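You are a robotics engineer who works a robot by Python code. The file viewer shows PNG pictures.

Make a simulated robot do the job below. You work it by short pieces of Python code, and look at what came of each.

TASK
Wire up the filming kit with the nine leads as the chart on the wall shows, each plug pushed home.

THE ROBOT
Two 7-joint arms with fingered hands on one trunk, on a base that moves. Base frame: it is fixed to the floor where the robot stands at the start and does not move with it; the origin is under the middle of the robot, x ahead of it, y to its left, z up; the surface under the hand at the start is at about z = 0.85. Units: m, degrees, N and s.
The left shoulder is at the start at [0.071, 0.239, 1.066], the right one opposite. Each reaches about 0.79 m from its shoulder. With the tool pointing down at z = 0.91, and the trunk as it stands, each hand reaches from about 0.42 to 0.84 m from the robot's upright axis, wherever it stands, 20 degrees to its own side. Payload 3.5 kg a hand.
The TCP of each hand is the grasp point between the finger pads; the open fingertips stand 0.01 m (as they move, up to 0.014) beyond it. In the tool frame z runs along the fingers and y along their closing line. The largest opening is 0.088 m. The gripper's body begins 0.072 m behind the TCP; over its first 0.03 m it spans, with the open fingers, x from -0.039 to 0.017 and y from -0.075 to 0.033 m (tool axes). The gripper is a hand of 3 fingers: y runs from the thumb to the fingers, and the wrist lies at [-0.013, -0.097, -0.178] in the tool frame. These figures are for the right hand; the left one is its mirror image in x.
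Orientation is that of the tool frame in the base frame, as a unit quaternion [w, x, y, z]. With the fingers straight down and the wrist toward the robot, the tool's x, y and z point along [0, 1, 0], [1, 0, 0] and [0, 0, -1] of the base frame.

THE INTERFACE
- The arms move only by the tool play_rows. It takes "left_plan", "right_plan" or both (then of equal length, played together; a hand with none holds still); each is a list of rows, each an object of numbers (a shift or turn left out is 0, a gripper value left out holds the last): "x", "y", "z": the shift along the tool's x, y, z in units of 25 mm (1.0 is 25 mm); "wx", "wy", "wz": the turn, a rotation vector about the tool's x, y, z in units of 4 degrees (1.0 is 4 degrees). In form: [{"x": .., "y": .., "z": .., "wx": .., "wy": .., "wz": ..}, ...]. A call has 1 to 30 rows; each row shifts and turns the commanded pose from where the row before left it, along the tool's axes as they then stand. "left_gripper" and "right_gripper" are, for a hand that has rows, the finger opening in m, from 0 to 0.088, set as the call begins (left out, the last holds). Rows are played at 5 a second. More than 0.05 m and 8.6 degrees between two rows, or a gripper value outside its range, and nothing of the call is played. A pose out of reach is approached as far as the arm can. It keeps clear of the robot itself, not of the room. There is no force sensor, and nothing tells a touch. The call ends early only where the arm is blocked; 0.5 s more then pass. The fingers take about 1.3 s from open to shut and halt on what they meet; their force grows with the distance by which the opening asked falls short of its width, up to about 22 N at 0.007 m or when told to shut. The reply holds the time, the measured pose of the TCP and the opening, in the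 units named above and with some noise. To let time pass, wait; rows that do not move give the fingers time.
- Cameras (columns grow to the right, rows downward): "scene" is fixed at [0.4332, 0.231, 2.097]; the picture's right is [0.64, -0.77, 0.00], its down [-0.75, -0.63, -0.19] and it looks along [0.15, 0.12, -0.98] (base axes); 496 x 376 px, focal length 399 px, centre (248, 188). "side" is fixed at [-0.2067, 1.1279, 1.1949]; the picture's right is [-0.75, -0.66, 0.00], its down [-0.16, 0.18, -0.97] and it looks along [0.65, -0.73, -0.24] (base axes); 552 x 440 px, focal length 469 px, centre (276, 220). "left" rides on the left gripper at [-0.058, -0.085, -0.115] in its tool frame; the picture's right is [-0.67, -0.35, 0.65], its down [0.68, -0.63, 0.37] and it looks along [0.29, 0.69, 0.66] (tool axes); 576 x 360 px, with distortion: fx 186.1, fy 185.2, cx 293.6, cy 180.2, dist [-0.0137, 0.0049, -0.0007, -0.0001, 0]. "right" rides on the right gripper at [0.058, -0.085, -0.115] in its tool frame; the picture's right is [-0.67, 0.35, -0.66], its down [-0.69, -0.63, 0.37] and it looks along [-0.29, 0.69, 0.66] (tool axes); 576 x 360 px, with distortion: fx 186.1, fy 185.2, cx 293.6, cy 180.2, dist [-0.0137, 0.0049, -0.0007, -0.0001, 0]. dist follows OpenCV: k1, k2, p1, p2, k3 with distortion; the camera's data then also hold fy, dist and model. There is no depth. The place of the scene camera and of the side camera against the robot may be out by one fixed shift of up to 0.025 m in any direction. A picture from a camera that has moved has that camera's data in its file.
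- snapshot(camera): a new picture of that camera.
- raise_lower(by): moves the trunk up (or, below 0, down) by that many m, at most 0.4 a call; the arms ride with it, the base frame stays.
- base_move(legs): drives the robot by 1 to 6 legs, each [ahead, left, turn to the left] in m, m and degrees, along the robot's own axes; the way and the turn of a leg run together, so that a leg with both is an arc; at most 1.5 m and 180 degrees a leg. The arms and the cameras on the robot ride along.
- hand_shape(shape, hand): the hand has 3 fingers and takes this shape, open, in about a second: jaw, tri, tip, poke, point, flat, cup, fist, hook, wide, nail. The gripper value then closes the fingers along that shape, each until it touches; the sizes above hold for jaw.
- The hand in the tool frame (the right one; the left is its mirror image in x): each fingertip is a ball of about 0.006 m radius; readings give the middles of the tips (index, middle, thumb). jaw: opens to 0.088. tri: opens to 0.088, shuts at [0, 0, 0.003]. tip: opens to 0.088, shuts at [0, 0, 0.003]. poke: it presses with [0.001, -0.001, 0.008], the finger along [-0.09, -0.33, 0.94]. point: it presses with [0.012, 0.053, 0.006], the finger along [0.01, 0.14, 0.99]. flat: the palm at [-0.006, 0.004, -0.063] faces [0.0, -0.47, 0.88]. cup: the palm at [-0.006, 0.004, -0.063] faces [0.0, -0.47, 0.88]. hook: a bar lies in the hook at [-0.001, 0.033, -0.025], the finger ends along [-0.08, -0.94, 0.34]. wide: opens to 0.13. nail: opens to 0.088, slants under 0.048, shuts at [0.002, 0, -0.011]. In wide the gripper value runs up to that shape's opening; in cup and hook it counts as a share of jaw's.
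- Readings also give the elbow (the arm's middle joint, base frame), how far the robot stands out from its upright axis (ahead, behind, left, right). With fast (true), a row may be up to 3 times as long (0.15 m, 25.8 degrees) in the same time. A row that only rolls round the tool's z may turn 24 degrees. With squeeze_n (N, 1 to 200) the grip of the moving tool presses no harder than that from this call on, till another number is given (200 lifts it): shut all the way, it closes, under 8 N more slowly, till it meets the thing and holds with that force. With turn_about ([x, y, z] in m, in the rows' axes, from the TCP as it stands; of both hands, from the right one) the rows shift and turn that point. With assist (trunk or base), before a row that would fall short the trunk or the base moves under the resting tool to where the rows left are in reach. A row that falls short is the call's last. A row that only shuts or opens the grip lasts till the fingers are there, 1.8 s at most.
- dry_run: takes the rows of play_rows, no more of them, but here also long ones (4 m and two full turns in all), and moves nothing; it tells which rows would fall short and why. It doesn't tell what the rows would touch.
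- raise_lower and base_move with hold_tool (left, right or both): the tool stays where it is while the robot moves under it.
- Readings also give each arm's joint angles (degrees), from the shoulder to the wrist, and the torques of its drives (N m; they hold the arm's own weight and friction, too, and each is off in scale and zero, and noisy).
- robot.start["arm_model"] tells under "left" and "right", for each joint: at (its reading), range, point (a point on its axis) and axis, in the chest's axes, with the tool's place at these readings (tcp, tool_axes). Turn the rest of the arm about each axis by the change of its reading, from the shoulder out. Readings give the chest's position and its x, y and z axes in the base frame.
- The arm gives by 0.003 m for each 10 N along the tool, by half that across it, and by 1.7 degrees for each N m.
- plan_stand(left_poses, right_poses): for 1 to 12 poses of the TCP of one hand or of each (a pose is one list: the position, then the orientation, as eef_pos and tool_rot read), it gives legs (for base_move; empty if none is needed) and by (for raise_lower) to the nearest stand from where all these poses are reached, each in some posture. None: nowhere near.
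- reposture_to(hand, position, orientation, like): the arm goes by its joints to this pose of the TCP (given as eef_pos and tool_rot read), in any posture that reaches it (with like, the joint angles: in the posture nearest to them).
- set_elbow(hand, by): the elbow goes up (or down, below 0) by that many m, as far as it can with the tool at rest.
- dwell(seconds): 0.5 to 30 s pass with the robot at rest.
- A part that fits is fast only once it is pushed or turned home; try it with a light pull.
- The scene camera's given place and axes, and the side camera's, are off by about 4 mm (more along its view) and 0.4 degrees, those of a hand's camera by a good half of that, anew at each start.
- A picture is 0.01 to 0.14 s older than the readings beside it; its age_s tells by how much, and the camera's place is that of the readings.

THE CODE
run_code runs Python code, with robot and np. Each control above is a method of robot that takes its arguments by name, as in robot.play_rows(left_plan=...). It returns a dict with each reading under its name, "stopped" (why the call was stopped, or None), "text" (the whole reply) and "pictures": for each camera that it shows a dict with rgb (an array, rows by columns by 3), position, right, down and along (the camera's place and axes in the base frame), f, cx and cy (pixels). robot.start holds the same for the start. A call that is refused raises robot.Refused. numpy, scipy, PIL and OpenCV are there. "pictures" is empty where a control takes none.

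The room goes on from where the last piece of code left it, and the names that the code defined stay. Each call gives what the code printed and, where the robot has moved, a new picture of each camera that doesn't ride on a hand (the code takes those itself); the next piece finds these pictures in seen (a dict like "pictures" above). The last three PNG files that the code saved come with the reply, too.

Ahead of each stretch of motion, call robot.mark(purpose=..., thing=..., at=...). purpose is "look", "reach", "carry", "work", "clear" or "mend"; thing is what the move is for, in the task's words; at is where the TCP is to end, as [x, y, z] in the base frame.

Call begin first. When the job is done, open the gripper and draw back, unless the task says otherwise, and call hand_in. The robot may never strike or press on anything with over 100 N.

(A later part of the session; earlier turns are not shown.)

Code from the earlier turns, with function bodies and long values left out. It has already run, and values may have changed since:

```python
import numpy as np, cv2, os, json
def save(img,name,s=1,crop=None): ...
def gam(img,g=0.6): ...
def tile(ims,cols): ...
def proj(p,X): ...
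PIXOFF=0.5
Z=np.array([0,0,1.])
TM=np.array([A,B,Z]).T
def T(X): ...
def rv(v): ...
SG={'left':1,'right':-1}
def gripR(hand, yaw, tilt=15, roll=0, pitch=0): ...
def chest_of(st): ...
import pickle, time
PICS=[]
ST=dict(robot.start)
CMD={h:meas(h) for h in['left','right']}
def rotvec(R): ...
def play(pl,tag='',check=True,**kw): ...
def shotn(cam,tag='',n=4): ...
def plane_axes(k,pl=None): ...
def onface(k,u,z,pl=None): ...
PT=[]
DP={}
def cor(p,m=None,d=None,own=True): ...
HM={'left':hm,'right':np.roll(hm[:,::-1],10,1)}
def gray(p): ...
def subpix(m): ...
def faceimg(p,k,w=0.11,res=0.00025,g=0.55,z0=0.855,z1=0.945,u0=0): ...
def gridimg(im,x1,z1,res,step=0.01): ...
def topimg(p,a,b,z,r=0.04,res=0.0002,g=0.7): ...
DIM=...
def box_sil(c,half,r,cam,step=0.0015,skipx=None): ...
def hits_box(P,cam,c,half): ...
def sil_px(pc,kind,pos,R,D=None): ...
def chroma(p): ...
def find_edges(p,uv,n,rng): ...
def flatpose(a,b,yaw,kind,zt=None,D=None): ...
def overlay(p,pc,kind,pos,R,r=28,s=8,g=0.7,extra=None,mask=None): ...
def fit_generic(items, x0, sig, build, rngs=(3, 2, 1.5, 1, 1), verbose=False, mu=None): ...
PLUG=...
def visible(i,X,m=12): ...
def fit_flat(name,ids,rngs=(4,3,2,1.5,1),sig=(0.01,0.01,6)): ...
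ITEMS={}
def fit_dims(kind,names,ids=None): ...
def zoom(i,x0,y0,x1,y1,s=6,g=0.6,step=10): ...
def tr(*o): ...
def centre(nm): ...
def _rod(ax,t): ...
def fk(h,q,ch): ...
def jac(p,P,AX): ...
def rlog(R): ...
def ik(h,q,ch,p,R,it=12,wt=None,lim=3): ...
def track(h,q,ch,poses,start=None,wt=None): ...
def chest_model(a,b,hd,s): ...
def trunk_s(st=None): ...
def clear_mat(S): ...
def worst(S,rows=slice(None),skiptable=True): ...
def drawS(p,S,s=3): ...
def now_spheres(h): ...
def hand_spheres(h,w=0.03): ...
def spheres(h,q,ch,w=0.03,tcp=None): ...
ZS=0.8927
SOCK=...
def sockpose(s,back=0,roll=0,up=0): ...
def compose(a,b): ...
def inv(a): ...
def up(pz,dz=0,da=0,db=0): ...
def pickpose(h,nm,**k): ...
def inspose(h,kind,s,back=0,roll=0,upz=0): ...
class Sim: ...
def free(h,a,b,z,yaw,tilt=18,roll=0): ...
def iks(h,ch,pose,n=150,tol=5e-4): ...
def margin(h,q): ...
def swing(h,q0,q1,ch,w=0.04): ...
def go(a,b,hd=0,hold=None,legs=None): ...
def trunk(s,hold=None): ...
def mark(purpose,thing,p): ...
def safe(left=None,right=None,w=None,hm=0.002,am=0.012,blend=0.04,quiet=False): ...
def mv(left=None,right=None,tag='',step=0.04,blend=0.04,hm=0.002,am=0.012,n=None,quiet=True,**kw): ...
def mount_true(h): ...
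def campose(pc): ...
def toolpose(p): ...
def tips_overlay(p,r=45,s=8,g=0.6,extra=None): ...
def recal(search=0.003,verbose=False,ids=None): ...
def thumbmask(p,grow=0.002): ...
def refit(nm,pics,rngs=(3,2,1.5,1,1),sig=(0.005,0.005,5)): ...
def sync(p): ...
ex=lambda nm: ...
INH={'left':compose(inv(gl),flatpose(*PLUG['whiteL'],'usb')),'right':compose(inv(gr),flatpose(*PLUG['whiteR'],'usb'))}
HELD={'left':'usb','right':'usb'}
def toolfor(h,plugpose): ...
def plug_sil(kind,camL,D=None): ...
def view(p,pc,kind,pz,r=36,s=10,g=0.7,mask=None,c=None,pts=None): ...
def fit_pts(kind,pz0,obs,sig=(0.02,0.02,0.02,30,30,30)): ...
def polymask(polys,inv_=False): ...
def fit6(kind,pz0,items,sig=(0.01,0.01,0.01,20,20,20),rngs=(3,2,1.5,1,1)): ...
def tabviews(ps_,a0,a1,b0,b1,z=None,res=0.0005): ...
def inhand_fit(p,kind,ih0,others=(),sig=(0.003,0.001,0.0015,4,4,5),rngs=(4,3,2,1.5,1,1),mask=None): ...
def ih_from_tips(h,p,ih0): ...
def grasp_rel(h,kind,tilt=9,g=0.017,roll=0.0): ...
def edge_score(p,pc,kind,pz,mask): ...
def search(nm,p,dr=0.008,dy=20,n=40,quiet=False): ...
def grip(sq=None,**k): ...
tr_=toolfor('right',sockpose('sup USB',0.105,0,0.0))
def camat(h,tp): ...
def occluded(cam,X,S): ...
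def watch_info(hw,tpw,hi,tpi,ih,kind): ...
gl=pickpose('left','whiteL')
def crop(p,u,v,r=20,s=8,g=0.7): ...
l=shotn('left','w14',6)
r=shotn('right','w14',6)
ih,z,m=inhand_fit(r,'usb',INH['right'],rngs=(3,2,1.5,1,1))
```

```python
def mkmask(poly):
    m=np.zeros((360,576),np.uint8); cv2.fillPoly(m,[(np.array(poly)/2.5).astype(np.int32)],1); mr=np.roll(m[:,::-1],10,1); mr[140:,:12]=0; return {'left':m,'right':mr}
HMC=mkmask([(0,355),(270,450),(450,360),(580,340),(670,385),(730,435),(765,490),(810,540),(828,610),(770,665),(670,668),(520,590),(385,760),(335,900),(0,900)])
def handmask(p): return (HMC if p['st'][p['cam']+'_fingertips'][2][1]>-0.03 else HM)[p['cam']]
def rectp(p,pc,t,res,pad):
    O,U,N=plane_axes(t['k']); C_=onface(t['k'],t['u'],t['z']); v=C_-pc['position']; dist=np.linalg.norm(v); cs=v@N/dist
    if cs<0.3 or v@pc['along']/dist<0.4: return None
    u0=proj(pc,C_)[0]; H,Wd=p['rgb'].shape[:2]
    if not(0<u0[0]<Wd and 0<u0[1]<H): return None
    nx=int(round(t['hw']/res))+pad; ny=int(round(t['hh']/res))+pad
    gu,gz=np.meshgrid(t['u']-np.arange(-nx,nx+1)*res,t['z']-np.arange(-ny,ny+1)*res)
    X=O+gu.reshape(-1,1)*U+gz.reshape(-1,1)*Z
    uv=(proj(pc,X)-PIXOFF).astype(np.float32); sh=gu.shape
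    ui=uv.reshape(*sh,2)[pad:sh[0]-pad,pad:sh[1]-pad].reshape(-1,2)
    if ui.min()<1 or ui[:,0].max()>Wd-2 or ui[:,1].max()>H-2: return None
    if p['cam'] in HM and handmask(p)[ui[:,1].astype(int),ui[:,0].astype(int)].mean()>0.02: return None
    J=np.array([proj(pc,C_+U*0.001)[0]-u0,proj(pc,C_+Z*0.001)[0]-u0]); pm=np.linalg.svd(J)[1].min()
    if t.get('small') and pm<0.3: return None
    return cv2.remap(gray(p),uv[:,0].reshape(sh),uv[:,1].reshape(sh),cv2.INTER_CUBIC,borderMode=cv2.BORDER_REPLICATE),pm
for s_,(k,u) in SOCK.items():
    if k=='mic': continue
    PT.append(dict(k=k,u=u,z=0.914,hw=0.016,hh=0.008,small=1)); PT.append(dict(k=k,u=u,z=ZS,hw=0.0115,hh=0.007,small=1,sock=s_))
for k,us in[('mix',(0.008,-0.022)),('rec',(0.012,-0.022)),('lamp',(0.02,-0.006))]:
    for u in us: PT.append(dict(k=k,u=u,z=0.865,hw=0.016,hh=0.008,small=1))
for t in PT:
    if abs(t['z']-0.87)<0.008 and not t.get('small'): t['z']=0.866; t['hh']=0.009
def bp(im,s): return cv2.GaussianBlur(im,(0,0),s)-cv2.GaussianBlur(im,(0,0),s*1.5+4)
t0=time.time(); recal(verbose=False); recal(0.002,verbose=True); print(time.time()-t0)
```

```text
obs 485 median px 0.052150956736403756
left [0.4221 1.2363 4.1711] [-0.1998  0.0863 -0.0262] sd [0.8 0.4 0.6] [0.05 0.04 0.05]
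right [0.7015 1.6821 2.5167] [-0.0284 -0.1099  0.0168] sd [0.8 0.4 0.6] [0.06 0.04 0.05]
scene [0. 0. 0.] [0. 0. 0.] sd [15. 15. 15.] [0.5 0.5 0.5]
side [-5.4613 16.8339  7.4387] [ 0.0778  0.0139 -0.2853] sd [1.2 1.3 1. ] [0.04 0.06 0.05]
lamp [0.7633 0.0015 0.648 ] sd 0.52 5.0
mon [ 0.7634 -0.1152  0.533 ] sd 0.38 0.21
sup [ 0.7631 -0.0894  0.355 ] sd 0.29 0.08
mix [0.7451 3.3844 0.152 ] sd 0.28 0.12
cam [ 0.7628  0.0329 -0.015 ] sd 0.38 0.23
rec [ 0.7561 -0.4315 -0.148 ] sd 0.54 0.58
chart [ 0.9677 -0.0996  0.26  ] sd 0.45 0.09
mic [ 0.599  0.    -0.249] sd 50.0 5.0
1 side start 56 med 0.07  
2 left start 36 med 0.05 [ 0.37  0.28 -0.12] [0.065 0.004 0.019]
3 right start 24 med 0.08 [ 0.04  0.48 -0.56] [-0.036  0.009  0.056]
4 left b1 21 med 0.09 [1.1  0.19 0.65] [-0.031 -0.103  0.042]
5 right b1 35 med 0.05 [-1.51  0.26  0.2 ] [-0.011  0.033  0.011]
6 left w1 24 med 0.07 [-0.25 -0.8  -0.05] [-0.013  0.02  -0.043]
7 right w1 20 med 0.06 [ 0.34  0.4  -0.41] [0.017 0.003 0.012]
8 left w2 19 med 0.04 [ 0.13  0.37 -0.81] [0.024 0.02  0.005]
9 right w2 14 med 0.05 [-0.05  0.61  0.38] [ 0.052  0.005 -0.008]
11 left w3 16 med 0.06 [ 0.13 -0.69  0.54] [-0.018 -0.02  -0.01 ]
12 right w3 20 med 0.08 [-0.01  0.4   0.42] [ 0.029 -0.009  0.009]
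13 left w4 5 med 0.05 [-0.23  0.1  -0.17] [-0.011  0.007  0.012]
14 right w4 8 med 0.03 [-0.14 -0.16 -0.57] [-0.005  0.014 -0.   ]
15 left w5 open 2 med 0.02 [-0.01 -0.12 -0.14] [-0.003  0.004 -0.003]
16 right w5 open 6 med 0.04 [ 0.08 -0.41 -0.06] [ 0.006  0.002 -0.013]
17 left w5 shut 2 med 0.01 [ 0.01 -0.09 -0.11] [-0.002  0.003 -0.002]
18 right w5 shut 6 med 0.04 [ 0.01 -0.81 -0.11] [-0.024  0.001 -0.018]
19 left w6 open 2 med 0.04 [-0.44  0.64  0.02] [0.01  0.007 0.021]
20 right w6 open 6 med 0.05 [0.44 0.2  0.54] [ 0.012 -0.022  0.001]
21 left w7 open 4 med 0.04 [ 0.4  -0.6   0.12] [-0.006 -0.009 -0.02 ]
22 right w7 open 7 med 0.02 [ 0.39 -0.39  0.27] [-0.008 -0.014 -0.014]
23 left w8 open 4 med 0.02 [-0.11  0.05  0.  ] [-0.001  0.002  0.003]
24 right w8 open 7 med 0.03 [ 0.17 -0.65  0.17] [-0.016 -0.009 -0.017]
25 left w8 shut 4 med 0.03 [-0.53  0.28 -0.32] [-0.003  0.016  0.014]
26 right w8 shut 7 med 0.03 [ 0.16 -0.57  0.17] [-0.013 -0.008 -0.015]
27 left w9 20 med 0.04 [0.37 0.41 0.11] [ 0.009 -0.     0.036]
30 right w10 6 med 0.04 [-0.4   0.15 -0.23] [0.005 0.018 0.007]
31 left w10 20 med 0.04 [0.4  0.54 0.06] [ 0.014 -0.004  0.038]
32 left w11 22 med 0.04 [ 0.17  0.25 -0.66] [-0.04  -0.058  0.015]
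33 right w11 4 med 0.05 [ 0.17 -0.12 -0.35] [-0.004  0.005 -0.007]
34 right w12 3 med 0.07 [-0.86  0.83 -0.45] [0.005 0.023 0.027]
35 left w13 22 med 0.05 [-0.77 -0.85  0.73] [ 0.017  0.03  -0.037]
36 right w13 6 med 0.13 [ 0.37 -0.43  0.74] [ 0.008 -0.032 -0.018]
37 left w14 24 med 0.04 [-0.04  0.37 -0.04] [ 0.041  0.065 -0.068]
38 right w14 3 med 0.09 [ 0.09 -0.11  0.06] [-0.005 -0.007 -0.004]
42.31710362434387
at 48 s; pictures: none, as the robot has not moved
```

```python
for p in PICS:
    if p['id'] in(15,17,18,19,20,23,25,26,31): p['skip']=True
FW={'lamp':0.05,'mon':0.06,'sup':0.11,'mix':0.10,'cam':0.065,'rec':0.075,'mic':0.045}
TEX={}; TR=0.00025; TZ1=0.935; TZ0=0.85
def build_tex(k,ids=None,pw=4):
    O,U,N=plane_axes(k); w=FW[k]; nx=int(round(2*w/TR)); ny=int(round((TZ1-TZ0)/TR))
    gu,gz=np.meshgrid(w-(np.arange(nx)+.5)*TR,TZ1-(np.arange(ny)+.5)*TR); X=O+gu.reshape(-1,1)*U+gz.reshape(-1,1)*Z
    ims=[];ws=[]
    for p in PICS:
        if p['cam'] not in HM or p.get('skip') or p['id'] not in DP or(ids is not None and p['id'] not in ids): continue
        pc=cor(p); v=X-pc['position']; zc=v@pc['along']; dist=np.linalg.norm(v,axis=1); uv=proj(pc,X)-PIXOFF
        ok=(zc/dist>0.4)&(uv[:,0]>1)&(uv[:,0]<574)&(uv[:,1]>1)&(uv[:,1]<358)&(v@N/dist>0.3)
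        if ok.sum()<500: continue
        ok&=handmask(p)[np.clip(uv[:,1],0,359).astype(int),np.clip(uv[:,0],0,575).astype(int)]==0
        uv[~ok]=0
        im=cv2.remap(gray(p),uv[:,0].reshape(ny,nx).astype(np.float32),uv[:,1].reshape(ny,nx).astype(np.float32),cv2.INTER_CUBIC); okm=ok.reshape(ny,nx).astype(np.float32)
        lo=cv2.GaussianBlur(im*okm,(0,0),24)/np.maximum(cv2.GaussianBlur(okm,(0,0),24),1e-3)
        ims.append((im-lo)*okm); ws.append(cv2.GaussianBlur(cv2.erode(okm,np.ones((13,13))),(0,0),4)*okm*((v@N/dist)**0.7/np.maximum(zc,0.03)).reshape(ny,nx)**pw)
    ims=np.array(ims);ws=np.array(ws); TEX[k]=((ims*ws).sum(0)/np.maximum(ws.sum(0),1e-9)).astype(np.float32); return TEX[k]
def sockcentre(k,u,z,hw=0.0105,hh=0.0062):
    t=TEX[k]; x=(FW[k]-u)/TR-.5; y=(TZ1-z)/TR-.5; xi,yi=int(round(x)),int(round(y)); a,b=int(hw/TR),int(hh/TR); pad=22
    t=cv2.GaussianBlur(t,(0,0),1.0)
    tm=t[yi-b:yi+b+1,xi-a:xi+a+1][::-1,::-1].copy(); r=subpix(cv2.matchTemplate(t[yi-b-pad:yi+b+pad+1,xi-a-pad:xi+a+pad+1],tm,cv2.TM_CCOEFF_NORMED))
    if r is None: return u,z,0
    return FW[k]-(xi+(r[0]-pad)/2+.5)*TR,TZ1-(yi+(r[1]-pad)/2+.5)*TR,r[2]
def update_socks(ks=('lamp','mon','sup','mix','cam','rec')):
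    out={}
    for k in ks:
        build_tex(k)
        for s_,(kk,u) in SOCK.items():
            if kk!=k: continue
            x=sockcentre(k,u,ZS-0.001); x=sockcentre(k,x[0],x[1]); out[s_]=x; print(s_,np.round(x,4))
    return out
sc_=update_socks()
save(tile([np.repeat(np.clip(128+TEX[k]*30,0,255)[:,:,None],3,2) for k in['lamp','mon','sup','mix','cam','rec']],2),'a.png')
```

```text
lamp POWER [0.0081 0.8918 0.9909]
mon POWER [0.0243 0.8918 0.9605]
mon VIDEO [-0.0138  0.8918  0.9763]
sup 24V [0.0771 0.8917 0.972 ]
sup 19V [0.039  0.8916 0.9859]
sup 12V [0.0009 0.8917 0.9925]
sup 9V [-0.0371  0.8918  0.9928]
sup USB [-0.075   0.8917  0.9805]
mix SCREEN [0.0521 0.8915 0.9214]
mix POWER [0.014  0.8917 0.8211]
mix SOUND [-0.024   0.8918  0.9769]
mix CAMERA [-0.062   0.8917  0.9797]
cam VIDEO [0.0173 0.8917 0.9765]
cam POWER [-0.0208  0.8917  0.9401]
rec POWER [0.0349 0.8914 0.9593]
rec OUT [-0.0032  0.8918  0.878 ]
rec MIC [-0.0406  0.8919  0.9647]
at 48 s; pictures: a.png
```

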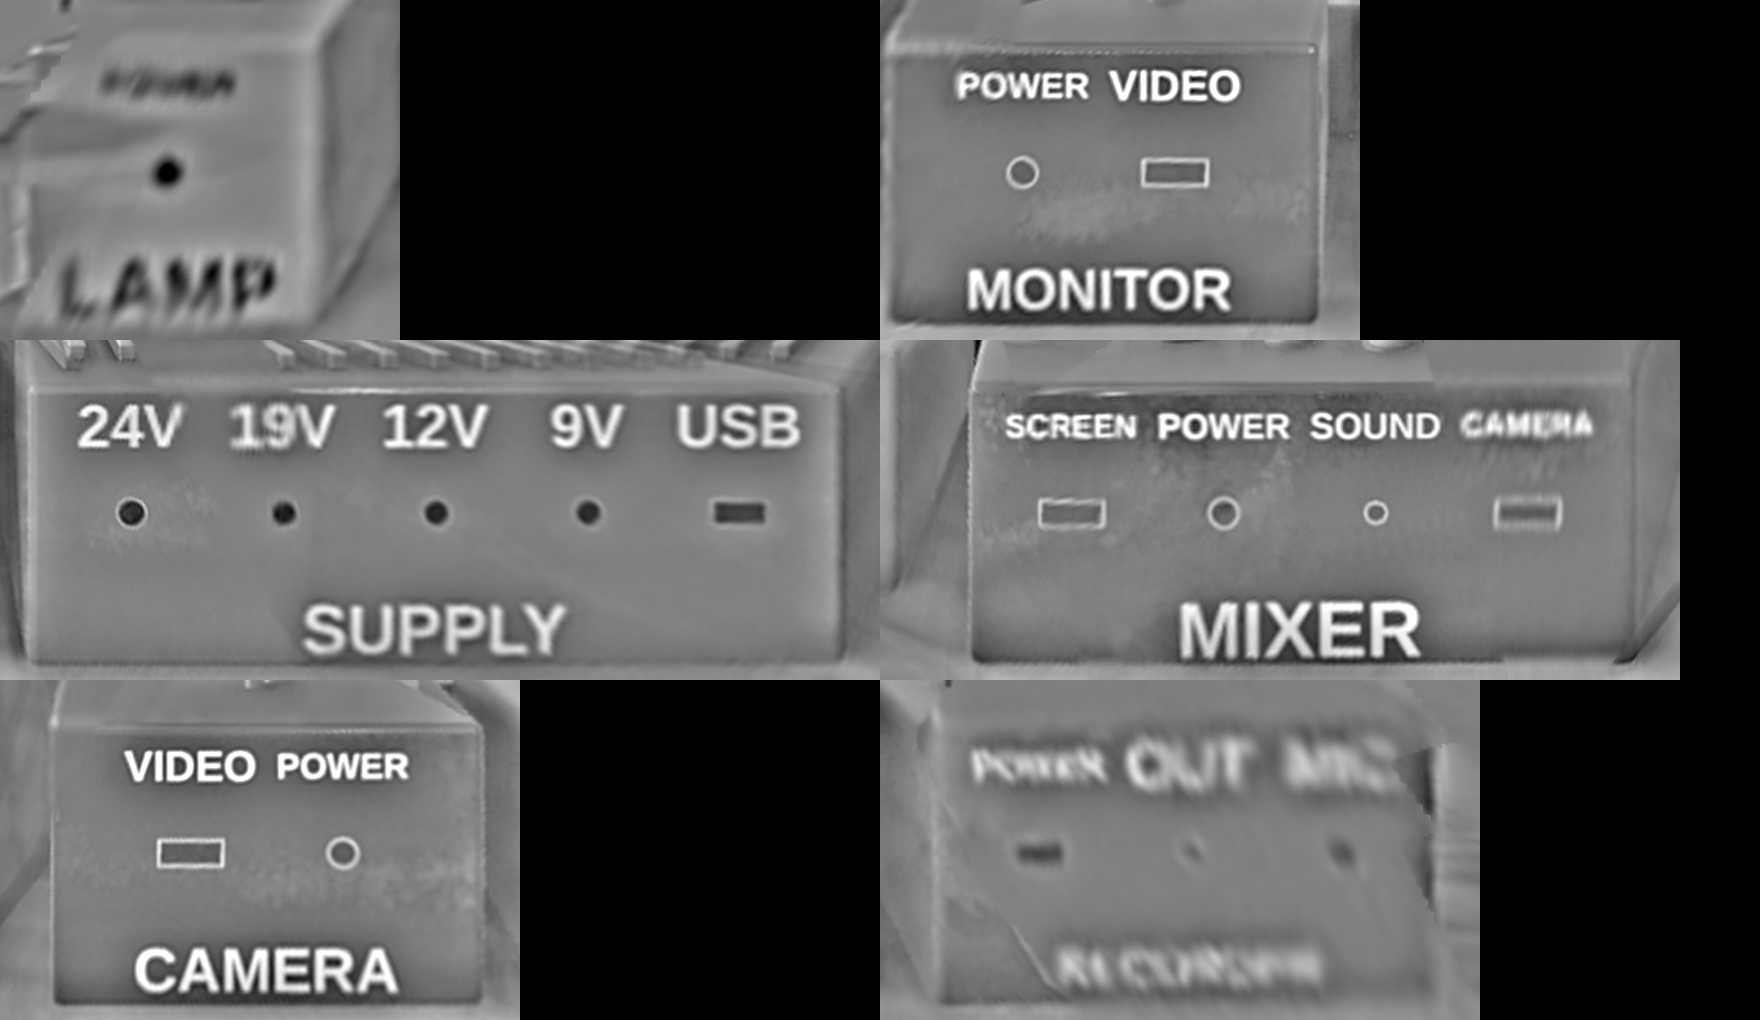

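```python
ZS=0.8917
def set_socks(sc_):
    for k in set(SOCK[s][0] for s in sc_):
        ss=[s for s in SOCK if SOCK[s][0]==k]; off=np.mean([sc_[s][0]+0.038*i for i,s in enumerate(ss)])
        for i,s in enumerate(ss): SOCK[s]=(k,off-0.038*i)
set_socks(sc_)
def tex_patches(k):
    P=[]
    for s,(kk,u) in SOCK.items():
        if kk==k: P+=[dict(k=k,u=u+0.008,z=0.9135,hw=0.009,hh=0.007),dict(k=k,u=u-0.008,z=0.9135,hw=0.009,hh=0.007),dict(k=k,u=u,z=ZS,hw=0.0105,hh=0.006)]
    u0=np.mean([u for kk,u in SOCK.values() if kk==k])
    return P+[dict(k=k,u=u0+d,z=0.8635,hw=0.010,hh=0.008) for d in((-0.022,0,0.022) if k!='mic' else(0,))]
def tex_obs(p,pc,search=0.003,thr=0.8,ks=None):
    obs=[]
    for k in (ks or TEX):
        for t in tex_patches(k):
            res=0.0005; pad=int(search/res)+2; r=rectp(p,pc,t,res,pad)
            if r is None or r[1]<0.22: continue
            nx=int(round(t['hw']/res))+pad; ny=int(round(t['hh']/res))+pad
            gu,gz=np.meshgrid(t['u']-np.arange(-nx,nx+1)*res,t['z']-np.arange(-ny,ny+1)*res)
            tx=cv2.remap(cv2.GaussianBlur(TEX[k],(0,0),0.8),((FW[k]-gu)/TR-.5).astype(np.float32),((TZ1-gz)/TR-.5).astype(np.float32),cv2.INTER_LINEAR,borderMode=cv2.BORDER_REPLICATE)
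            s=max(1.0,0.45/r[1]/0.5); q=subpix(cv2.matchTemplate(bp(r[0],s*0.8),bp(tx,s)[pad:-pad,pad:-pad],cv2.TM_CCOEFF_NORMED))
            if q is None or q[2]<thr: continue
            du,dz=-(q[0]-pad)*res,-(q[1]-pad)*res
            obs.append((k,onface(k,t['u'],t['z']),proj(pc,onface(k,t['u']+du,t['z']+dz))[0],q[2],du,dz))
    return obs
def fix(p,search=0.003,quiet=False,ks=None):
    DP.pop(p['id'],None); d=np.zeros(6); sg=np.array([0.0007]*3+[0.06]*3); obs=[]
    for sr_ in(search,0.0015):
        obs=tex_obs(p,cor(p,d=d),sr_,ks=ks)
        if not obs: break
        X=np.array([o[1] for o in obs]); U=np.array([o[2] for o in obs])
        for it in range(4):
            f=lambda d:(proj(cor(p,d=d),X)-U).ravel()/0.12
            r=f(d); J=np.array([(f(d+np.eye(6)[a]*sg[a]*1e-2)-r)/(sg[a]*1e-2) for a in range(6)]).T; e=np.repeat(np.linalg.norm(r.reshape(-1,2),axis=1),2); w=1/(1+(e/(10 if it==0 else 2.5))**2)
            Hs=J.T@(J*w[:,None])+np.diag(1/sg**2); d=d-np.linalg.solve(Hs,J.T@(w*r)+d/sg**2)
    if obs:
        DP[p['id']]=d; e=np.linalg.norm(f(d).reshape(-1,2),axis=1)*0.12
        if not quiet: print(' fix',p['id'],p['cam'],p['tag'],'n',len(obs),{k:sum(o[0]==k for o in obs) for k in set(o[0] for o in obs)},'med %.2f max %.2f'%(np.median(e),e.max()),np.round(T(d[:3])*1000,1),np.round(d[3:],2))
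    elif not quiet: print(' fix',p['id'],'no labels seen')
    return p
t0=time.time(); fix(l); fix(r); print(time.time()-t0)
# table height and USB size from the first, untouched pose of the white plugs
PW={'whiteL':[0.7025,0.5735,89.5],'whiteR':[0.705,-0.121,-89]}; PLUGnow={k:list(PLUG[k]) for k in PW}
ITEMS['whiteL']=[(PICS[i],None,'whiteL',thumbmask(PICS[i]) if i>12 else None) for i in(1,4,5,6,8,11,13,15)]; ITEMS['whiteR']=[(PICS[i],None,'whiteR',thumbmask(PICS[i]) if i>12 else None) for i in(2,3,7,9,12,14,16)]
PLUG.update(PW); DIM['usb']['sr']=0.0033; ZT=0.8535
x,keys=fit_dims('usb',['whiteL','whiteR']); print(x[-6:]); PLUG.update(PLUGnow)
```

```text
fix 37 left w14 n 20 {'mix': 4, 'sup': 11, 'mon': 5} med 0.05 max 0.39 [-0.   0.3 -0.1] [ 0.05  0.02 -0.06]
 fix 38 right w14 n 4 {'sup': 4} med 0.05 max 0.16 [-0.1 -0.1  0.1] [-0.01 -0.01  0.  ]
0.39530229568481445
usb {'L': np.float64(29.6), 'Wd': np.float64(16.8), 'H': np.float64(11.0), 'tl': np.float64(8.9), 'tw': np.float64(11.6), 'th': np.float64(4.1), 'sr': np.float64(3.3)} zt 0.8527 [0.16 0.11 0.18 0.17 0.18 0.25 0.3  0.14] 0.14
[  0.7019   0.5743  90.0031   0.706   -0.1209 -89.1013]
at 48 s; pictures: none, as the robot has not moved
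```

```python
ZT=0.8527; DIM['usb'].update(L=0.0296,Wd=0.0168,H=0.011,tl=0.0089,tw=0.0117,th=0.0042)
for k in('hdmi','dc','big','mini'): DIM[k]['sr']=0.0033
def grasp_rel(h,kind,tilt=9,g=0.017,roll=0.0):
    Rr=TM.T@gripR(h,0,tilt)@rv([-roll,0,0]); ht=0.005+0.005*np.sin(np.radians(tilt))*0.5+(0.0015 if kind=='big' else 0)
    return np.array([-g,0,ht-DIM[kind]['H']/2])-Rr@np.array([0,-0.0015,0.003]),Rr
ih,z,m=inhand_fit(r,'usb',ih_from_tips('right',r,inv(grasp_rel('right','usb'))),rngs=(3,2,1.5,1,1))
a1=view(l,cor(l),'usb',z,30,12)
INH['right']=ih; sync(r)
mv(None,[toolfor('right',sockpose('sup USB',0.017))],'approach',step=0.02,hm=0.0)
l=fix(shotn('left','w15',6)); r=fix(shotn('right','w15',6))
ih,z,m=inhand_fit(r,'usb',INH['right'],rngs=(2,1.5,1,1))
def relsock(z,s,kind):
    sp=sockpose(s); rel=compose(inv(sp),z); tip=rel[0]+rel[1][:,0]*DIM[kind]['tl']
    print(' in socket frame: face %s tip %s mm, turn(roll,pitch,yaw) %s'%(np.round(rel[0]*1000,1),np.round(tip*1000,1),np.round(rotvec(rel[1]),1))); return rel
relsock(z,'sup USB','usb')
sp=sockpose('sup USB')[0]
save(tile([a1,view(l,cor(l),'usb',z,24,15,pts=[sp]),view(r,cor(r),'usb',z,45,8,mask=m,pts=[sp])],3),'a.png')
```

```text
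w14 right in hand [-0.0175 -0.0008  0.0049] rot [-0.7 -0.8 -0.3] med 0.11 52 tips(plug mm) [[-23.4, 10.9, -0.9], [-8.8, 12.1, 1.0], [-17.5, -12.6, 0.5]]
  approach right at [0.7252 0.2822 0.8924] err mm [-2.8  1.4 -1.7] deg [-0.02  0.06  0.06] w 0.0107
 fix 39 left w15 n 15 {'mix': 2, 'sup': 8, 'mon': 5} med 0.04 max 0.29 [-0.2  0.4 -0. ] [ 0.03  0.01 -0.06]
 fix 40 right w15 n 1 {'mix': 1} med 0.01 max 0.01 [ 0.3 -0.2  0.2] [-0.   -0.01 -0.  ]
w15 right in hand [-0.0176 -0.0015  0.0054] rot [ 2.4  0.8 -2.7] med 0.12 50 tips(plug mm) [[-22.5, 9.8, -1.2], [-9.6, 10.8, -0.1], [-18.3, -13.8, -0.0]]
 in socket frame: face [-17.2  -0.1  -0.3] tip [-8.3 -0.5 -0.4] mm, turn(roll,pitch,yaw) [ 2.3  1.  -2.5]
at 49 s; pictures: scene, side
```

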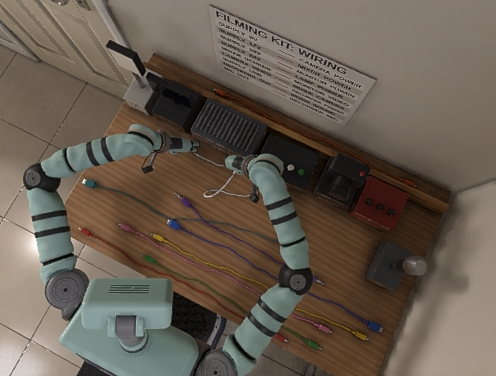

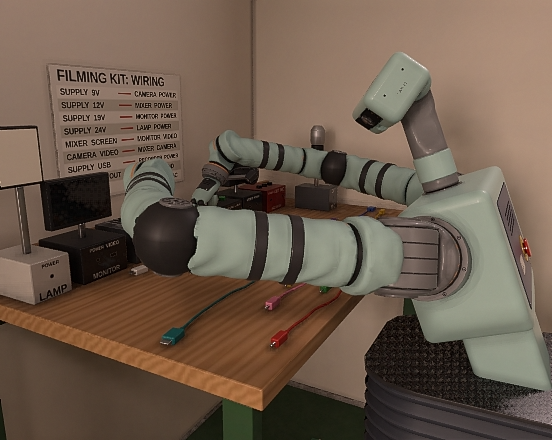

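```python
print(ST['right_fingertips'])
save(tile([a1,view(l,cor(l),'usb',z,24,15,pts=[sp]),view(r,cor(r),'usb',z,45,8,mask=m,pts=[sp]),crop(l,*proj(cor(l),z[0]-z[1][:,0]*0.012)[0],24,15,0.55)],2),'a1.png'); save(np.vstack([gam(l),gam(r)]),'b.png',2)
```

```text
[[0.0042, 0.0095, 0.0028], [-0.0088, 0.0098, 0.0037], [0.0012, -0.0143, 0.0028]]
at 49 s; pictures: a1.png, b.png
```

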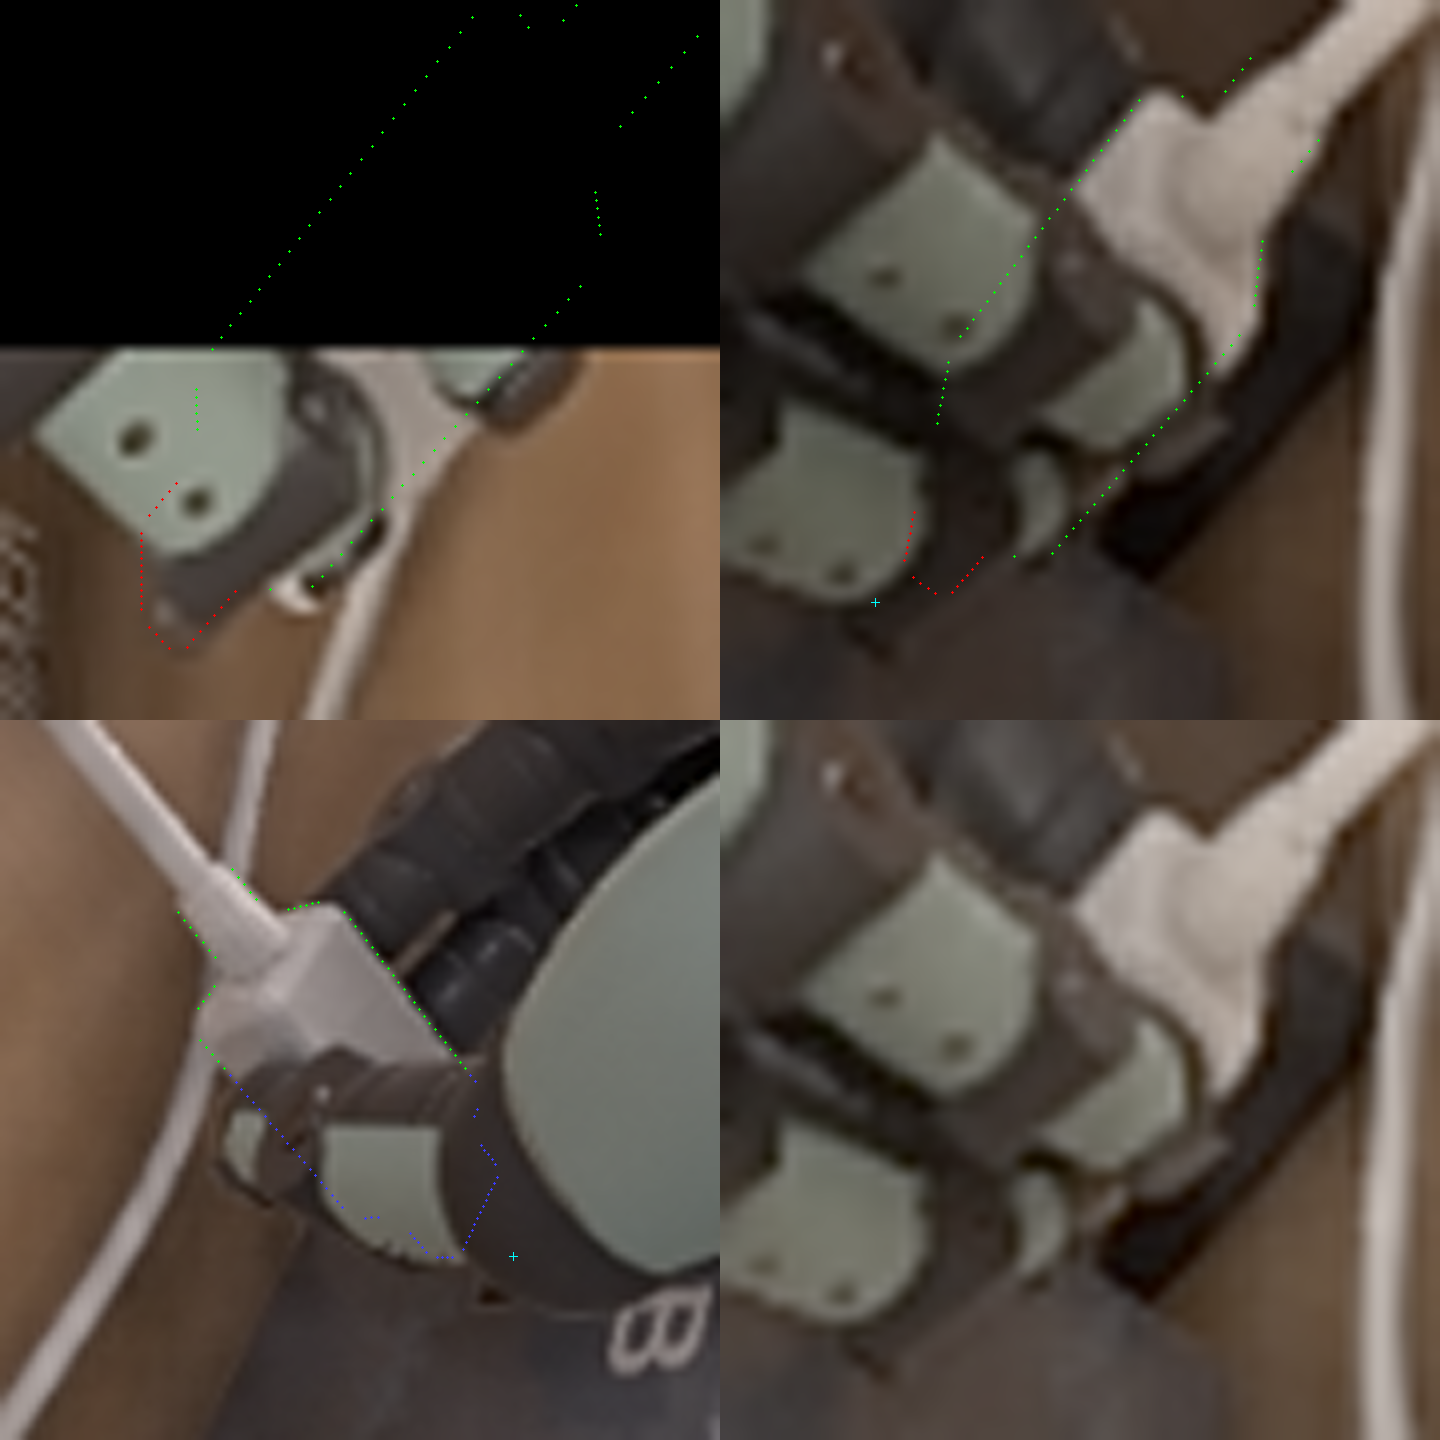

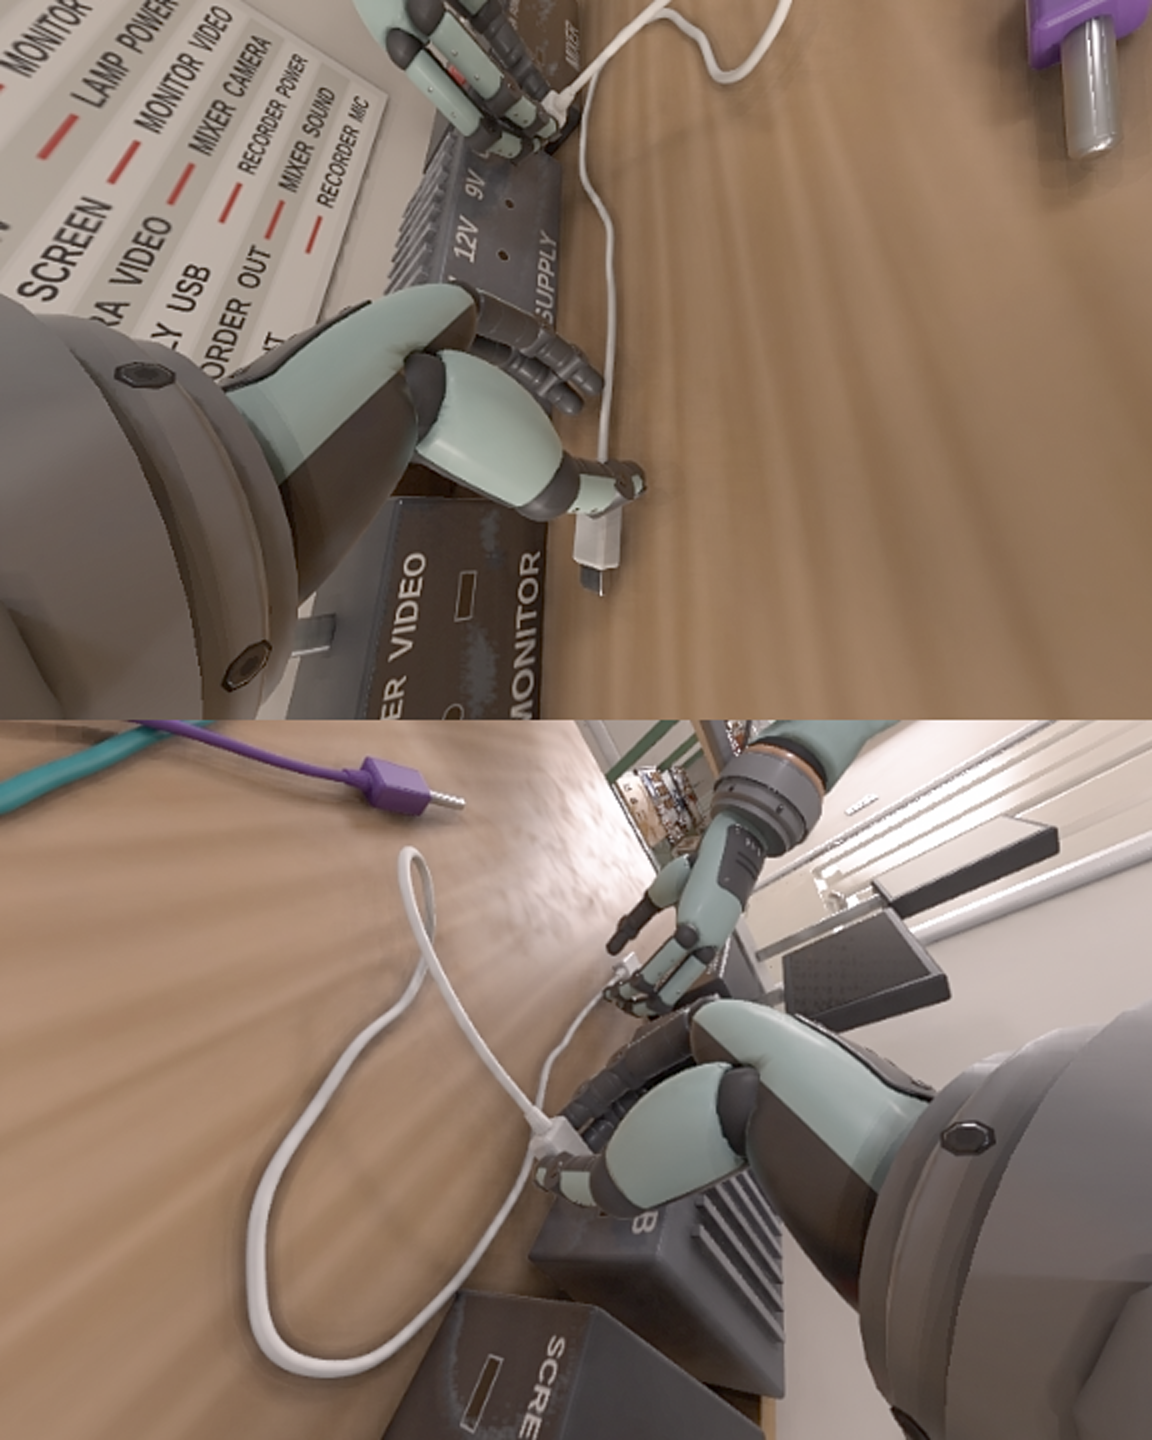

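```python
FACEW={'lamp':0.039,'mon':0.054,'sup':0.101,'mix':0.082,'cam':0.054,'rec':0.066,'mic':0.039}
_TP={}
def tex_patches(k):
    key=(k,id(TEX[k]))
    if key in _TP: return _TP[key]
    t=cv2.GaussianBlur(TEX[k],(0,0),2); gx=cv2.Sobel(t,cv2.CV_32F,1,0); gy=cv2.Sobel(t,cv2.CV_32F,0,1); f=lambda a:cv2.blur(a,(40,48))
    a,b,c_=f(gx*gx),f(gx*gy),f(gy*gy); ev=(a+c_)/2-np.sqrt(((a-c_)/2)**2+b*b)
    u0=np.mean([u for kk,u in SOCK.values() if kk==k]); P=[]
    for z,hh in((0.9135,0.0065),(0.8635,0.0075)):
        us=np.arange(u0-FACEW[k]+0.009,u0+FACEW[k]-0.0089,0.002); e=np.array([ev[int((TZ1-z)/TR),int((FW[k]-u)/TR)] for u in us]); last=-9
        for u,v in zip(us,e):
            if v>0.3*e.max() and u-last>0.0075: P.append(dict(k=k,u=u,z=z,hw=0.0055,hh=hh)); last=u
    for s,(kk,u) in SOCK.items():
        if kk!=k: continue
        wd=0.0075 if s in('mon VIDEO','mix SCREEN','mix CAMERA','cam VIDEO') else 0.006 if s in('sup USB','rec POWER') else 0
        P+=[dict(k=k,u=u+d,z=ZS,hw=0.0045 if wd else 0.006,hh=0.0055) for d in((-wd,wd) if wd else(0,))]
    _TP[key]=P; return P
def fingermask(p,hi,tp,tips,grow=0.0008,which=(0,1)):
    pc=cor(p); m=np.zeros((360,576),np.uint8); sx=-SG[hi]
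    for k in which:
        tt=np.array(tips[k]); g=abs(tt[1]); x=tt[0]
        ch=[(tt,0.0052),(np.array([x*1.15,0.8*g+0.0105,-0.010]),0.0078),(np.array([x*1.45,0.5*g+0.022,-0.031]),0.0098),(np.array([x*1.45,0.024,-0.058]),0.011)] if k<2 else [(tt,0.0062),(np.array([0,-g-0.009,-0.013]),0.0075),(np.array([0,-0.5*g-0.026,-0.034]),0.0095),(np.array([0,-0.036,-0.056]),0.015)]
        for (a,ra),(b,rb) in zip(ch,ch[1:]):
            for t in np.linspace(0,1,8):
                X=tp[0]+tp[1]@(a+(b-a)*t); v=X-pc['position']; rr=ra+(rb-ra)*t+grow; e1=np.cross(v,Z); e1/=np.linalg.norm(e1); e2=np.cross(v,e1); e2/=np.linalg.norm(e2)
                an=np.linspace(0,2*np.pi,16,endpoint=False); q=proj(pc,X+rr*(np.cos(an)[:,None]*e1+np.sin(an)[:,None]*e2))
                if v@pc['along']>0.03: cv2.fillConvexPoly(m,np.round((q-0.5)*4).astype(np.int32),1,shift=2)
    return m
def joint_fit(own,watch,kind,ih0,rngs=(2,1.5,1,1),sig=(0.002,0.0007,0.0012,2,2,2)):
    h=own['cam']; tp=toolpose(own); z0=compose(tp,ih0); m=thumbmask(own,0.001); items=[(own,cor(own),'own',m)]; ms=[m]
    for w in watch:
        mw=fingermask(w,h,tp,own['st'][h+'_fingertips'])|handmask(w); items.append((w,cor(w),'w',mw)); ms.append(mw)
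    def b(x,key): return (kind,z0[0]+tp[1]@x[:3]+(x[6:9] if key=='w' else 0),z0[1]@rv(x[3:6]),None)
    x,sd,med,n=fit_generic(items,np.zeros(9),list(sig)+[0.0005]*3,b,rngs)
    zo=b(x,'own')[1:3]; zw=b(x,'w')[1:3]; ih=compose(inv(tp),zo); tips=[(np.array(t)-ih[0])@ih[1] for t in own['st'][h+'_fingertips']]
    print(' joint',h,'in hand',ih[0],'rot',np.round(rotvec(ih0[1].T@ih[1]),1),'cams differ',np.round(T(x[6:9])*1000,1),'med',round(med,2),n,'sd',np.round(sd[:3]*1000,2),np.round(sd[3:6],1),'tips',np.round(np.array(tips)*1000,1).tolist())
    return ih,zo,zw,ms
fix(l); fix(r)
ih0=ih_from_tips('right',r,inv(grasp_rel('right','usb')))
ih,zo,zw,ms=joint_fit(r,[l],'usb',ih0,(3,2,1.5,1,1)); relsock(zo,'sup USB','usb'); relsock(zw,'sup USB','usb')
l14,r14=PICS[37],PICS[38]; fix(l14); fix(r14)
ih2,zo2,zw2,ms2=joint_fit(r14,[l14],'usb',ih,(3,2,1.5,1,1))
save(tile([view(l,cor(l),'usb',zw,24,15,pts=[sp],mask=ms[1]),view(r,cor(r),'usb',zo,45,8,mask=ms[0],pts=[sp]),view(l14,cor(l14),'usb',zw2,30,12,mask=ms2[1])],3),'a.png')
```

```text
fix 39 left w15 n 30 {'mix': 3, 'sup': 13, 'mon': 14} med 0.04 max 0.26 [-0.1  0.5 -0. ] [ 0.01  0.02 -0.1 ]
 fix 40 right w15 n 2 {'mix': 2} med 0.06 max 0.07 [ 0.5 -0.2 -0.1] [ 0.01 -0.01 -0.  ]
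 joint right in hand [-0.0176 -0.0018  0.0049] rot [-1.2 -0.8 -3.6] cams differ [-0.1  0.1 -0.2] med 0.16 79 sd [0.22 0.35 0.39] [1.3 0.5 0.6] tips [[-22.5, 9.9, -0.9], [-9.6, 11.0, 0.1], [-18.1, -13.7, -0.9]]
 in socket frame: face [-17.   -0.3  -0.1] tip [-8.1 -0.8 -0.1] mm, turn(roll,pitch,yaw) [-0.5  0.1 -3.1]
 in socket frame: face [-17.   -0.2  -0.3] tip [-8.2 -0.7 -0.3] mm, turn(roll,pitch,yaw) [-0.5  0.1 -3.1]
 fix 37 left w14 n 40 {'mix': 7, 'sup': 19, 'mon': 14} med 0.04 max 1.05 [ 0.   0.4 -0.1] [ 0.04  0.03 -0.08]
 fix 38 right w14 n 6 {'sup': 6} med 0.06 max 0.17 [ 0.2 -0.   0. ] [-0.01 -0.01 -0.01]
 joint right in hand [-0.0176 -0.001   0.0048] rot [-0.7 -0.6  2.6] cams differ [-0.7  0.  -0.8] med 0.13 79 sd [0.21 0.32 0.37] [1.6 0.6 0.6] tips [[-23.6, 10.8, -0.6], [-9.0, 12.1, 1.2], [-17.5, -12.6, 0.3]]
at 49 s; pictures: none, as the robot has not moved
```

```python
INH['right']=ih; sync(r)
def push(h,s,backs,roll=0,tag='push',**kw):
    return play({h:[toolfor(h,sockpose(s,b,roll)) for b in backs]},tag,**kw)
mark('work','white plug into SUPPLY USB',toolfor('right',sockpose('sup USB'))[0])
tq0=ST['right_joint torques']
push('right','sup USB',[0.0145,0.012,0.010,0.008,0.006,0.004,0.002,0.0,-0.001])
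def after(h,s,roll=0,watch=True,tag=''):
    o='left' if h=='right' else 'right'; own=fix(shotn(h,tag,5)); ws=[fix(shotn(o,tag,5))] if watch else []
    print(' tool minus cmd',np.round(T(toolpose(own)[0]-CMD[h][0])*1000,1),np.round(T(rotvec(toolpose(own)[1]@CMD[h][1].T)),2),ST[h+'_joint torques'],ST[h+'_fingertips'])
    ih,zo,zw,ms=joint_fit(own,ws,HELD[h],INH[h],(4,3,2,1.5,1,1),sig=(0.004,0.0015,0.0015,3,3,3)); relsock(zo,s,HELD[h]); sp=sockpose(s)[0]
    save(tile([view(own,cor(own),HELD[h],zo,45,8,mask=ms[0],pts=[sp])]+[view(w,cor(w),HELD[h],zw,24,15,pts=[sp],mask=m) for w,m in zip(ws,ms[1:])],2),'a.png')
    return own,ws,ih,zo
print(tq0)
own,ws,ih,zo=after('right','sup USB',tag='w16')
```

```text
push right at [0.7418 0.2808 0.8955] err mm [-4.   0.2  1.5] deg [0.11 0.07 0.11] w 0.0113
[11.82, 3.22, 4.38, 0.25, 0.22, 0.19, -0.04]
 fix 41 right w16 n 4 {'mix': 4} med 0.09 max 0.16 [0.9 1.6 0.3] [0.05 0.   0.01]
 fix 42 left w16 n 35 {'mix': 8, 'sup': 13, 'mon': 14} med 0.08 max 0.82 [-0.8  1.   0.8] [0.11 0.02 0.02]
 tool minus cmd [-2.6  1.4  0.6] [ 0.12  0.01 -0.06] [12.56, 5.97, 3.6, -1.47, -0.91, 0.43, -0.41] [[0.0041, 0.0108, 0.0033], [-0.0086, 0.0103, 0.0039], [0.0015, -0.0126, 0.0021]]
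 joint right in hand [-0.015  -0.0025  0.0046] rot [-2.9  1.5 -3.3] cams differ [-0.3 -0.  -0.3] med 0.14 87 sd [0.22 0.44 0.44] [1.3 0.6 0.7] tips [[-20.5, 11.0, -1.1], [-7.9, 11.9, 0.5], [-15.4, -12.0, -1.1]]
 in socket frame: face [-4.2  0.5  0.5] tip [ 4.7 -0.   0.2] mm, turn(roll,pitch,yaw) [-2.8  1.5 -3.4]
at 51 s; pictures: scene, side, a.png
```

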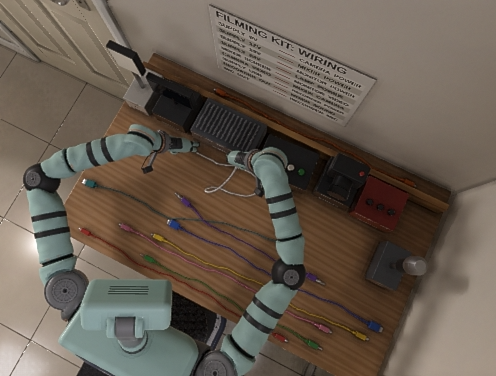

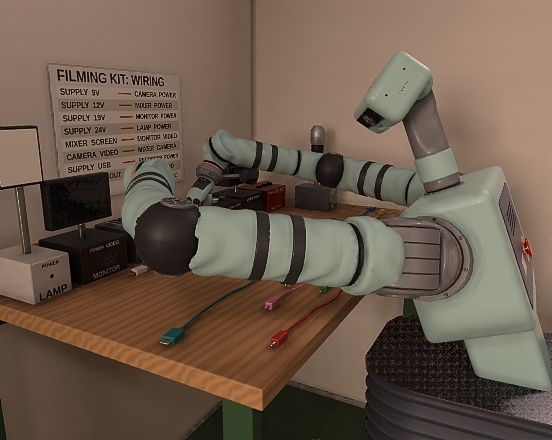

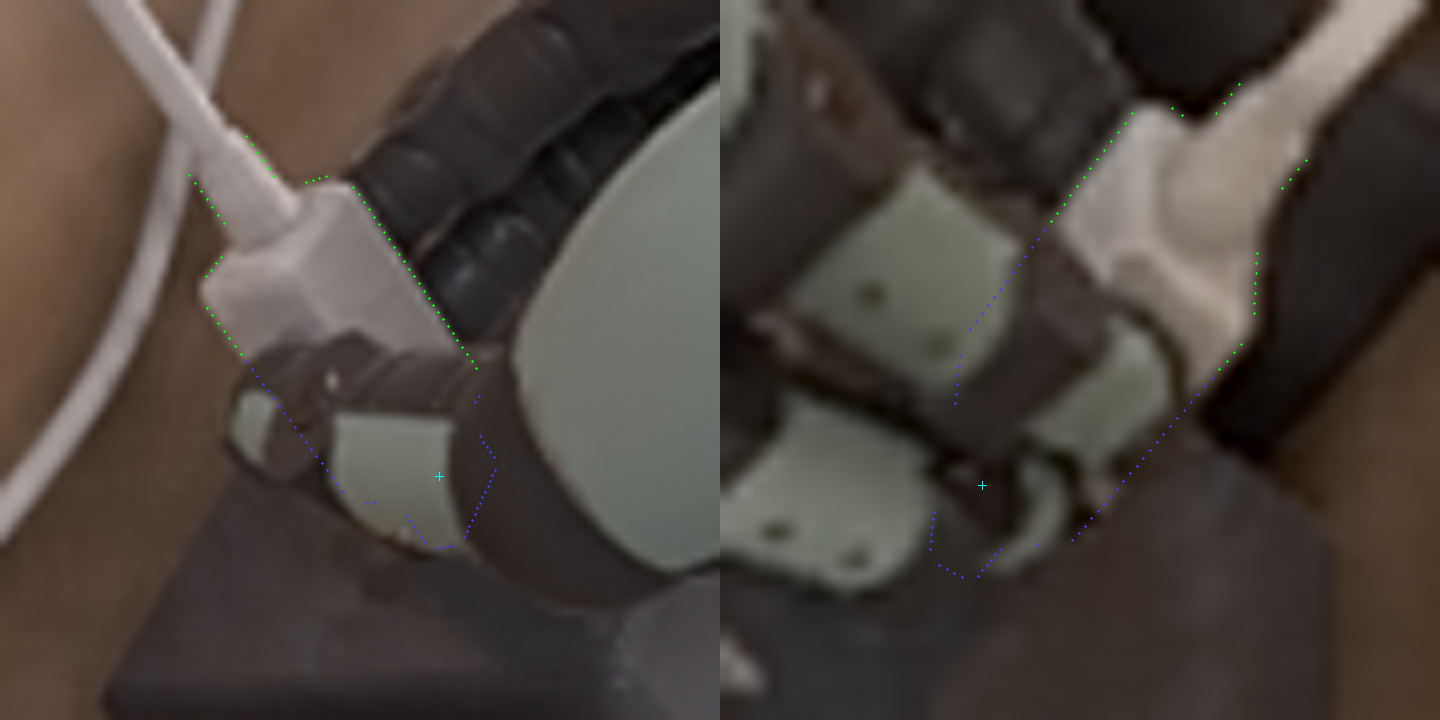

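```python
def force(h,tq0,tq1=None,q=None):
    q=ST[h+'_joint angles'] if q is None else q; x,R,P,AX=fk(h,q,chest_of(ST)); J=np.cross(AX,x-P); d=np.array(ST[h+'_joint torques'] if tq1 is None else tq1)-tq0
    w=np.array([0.4,0.4,0.5,0.6,1.5,1.5,2]); F=np.linalg.lstsq(J*w[:,None],d*w,rcond=None)[0]; return np.round(T(F),1)
print('force on the world',force('right',tq0))
def faceshift(p,pc=None):
    obs=tex_obs(p,pc or cor(p,own=False),0.004)
    for k in set(o[0] for o in obs): print('  ',p['id'],k,np.round(np.median([o[4:6] for o in obs if o[0]==k],0)*1000,2),sum(o[0]==k for o in obs))
faceshift(PICS[39]); faceshift(PICS[42],cor(PICS[39],own=False))
print(worst(now_spheres('right'),slice(0,14)))
save(np.hstack([zoom(PICS[42],190,10,310,130,7,0.55),zoom(PICS[41],250,170,370,290,7,0.5)]),'a.png')
```

```text
force on the world [ 7.2 -1.5  0.5]
   39 mix [1.73 0.43] 3
   39 sup [0.05 0.28] 13
   39 mon [-0.25  0.04] 14
   42 mix [1.24 0.28] 7
   42 sup [0.19 0.09] 13
   42 mon [-0.53 -0.14] 14
(np.float64(0.0023042985550020337), 'mid2', 'sup')
at 51 s; pictures: a.png
```

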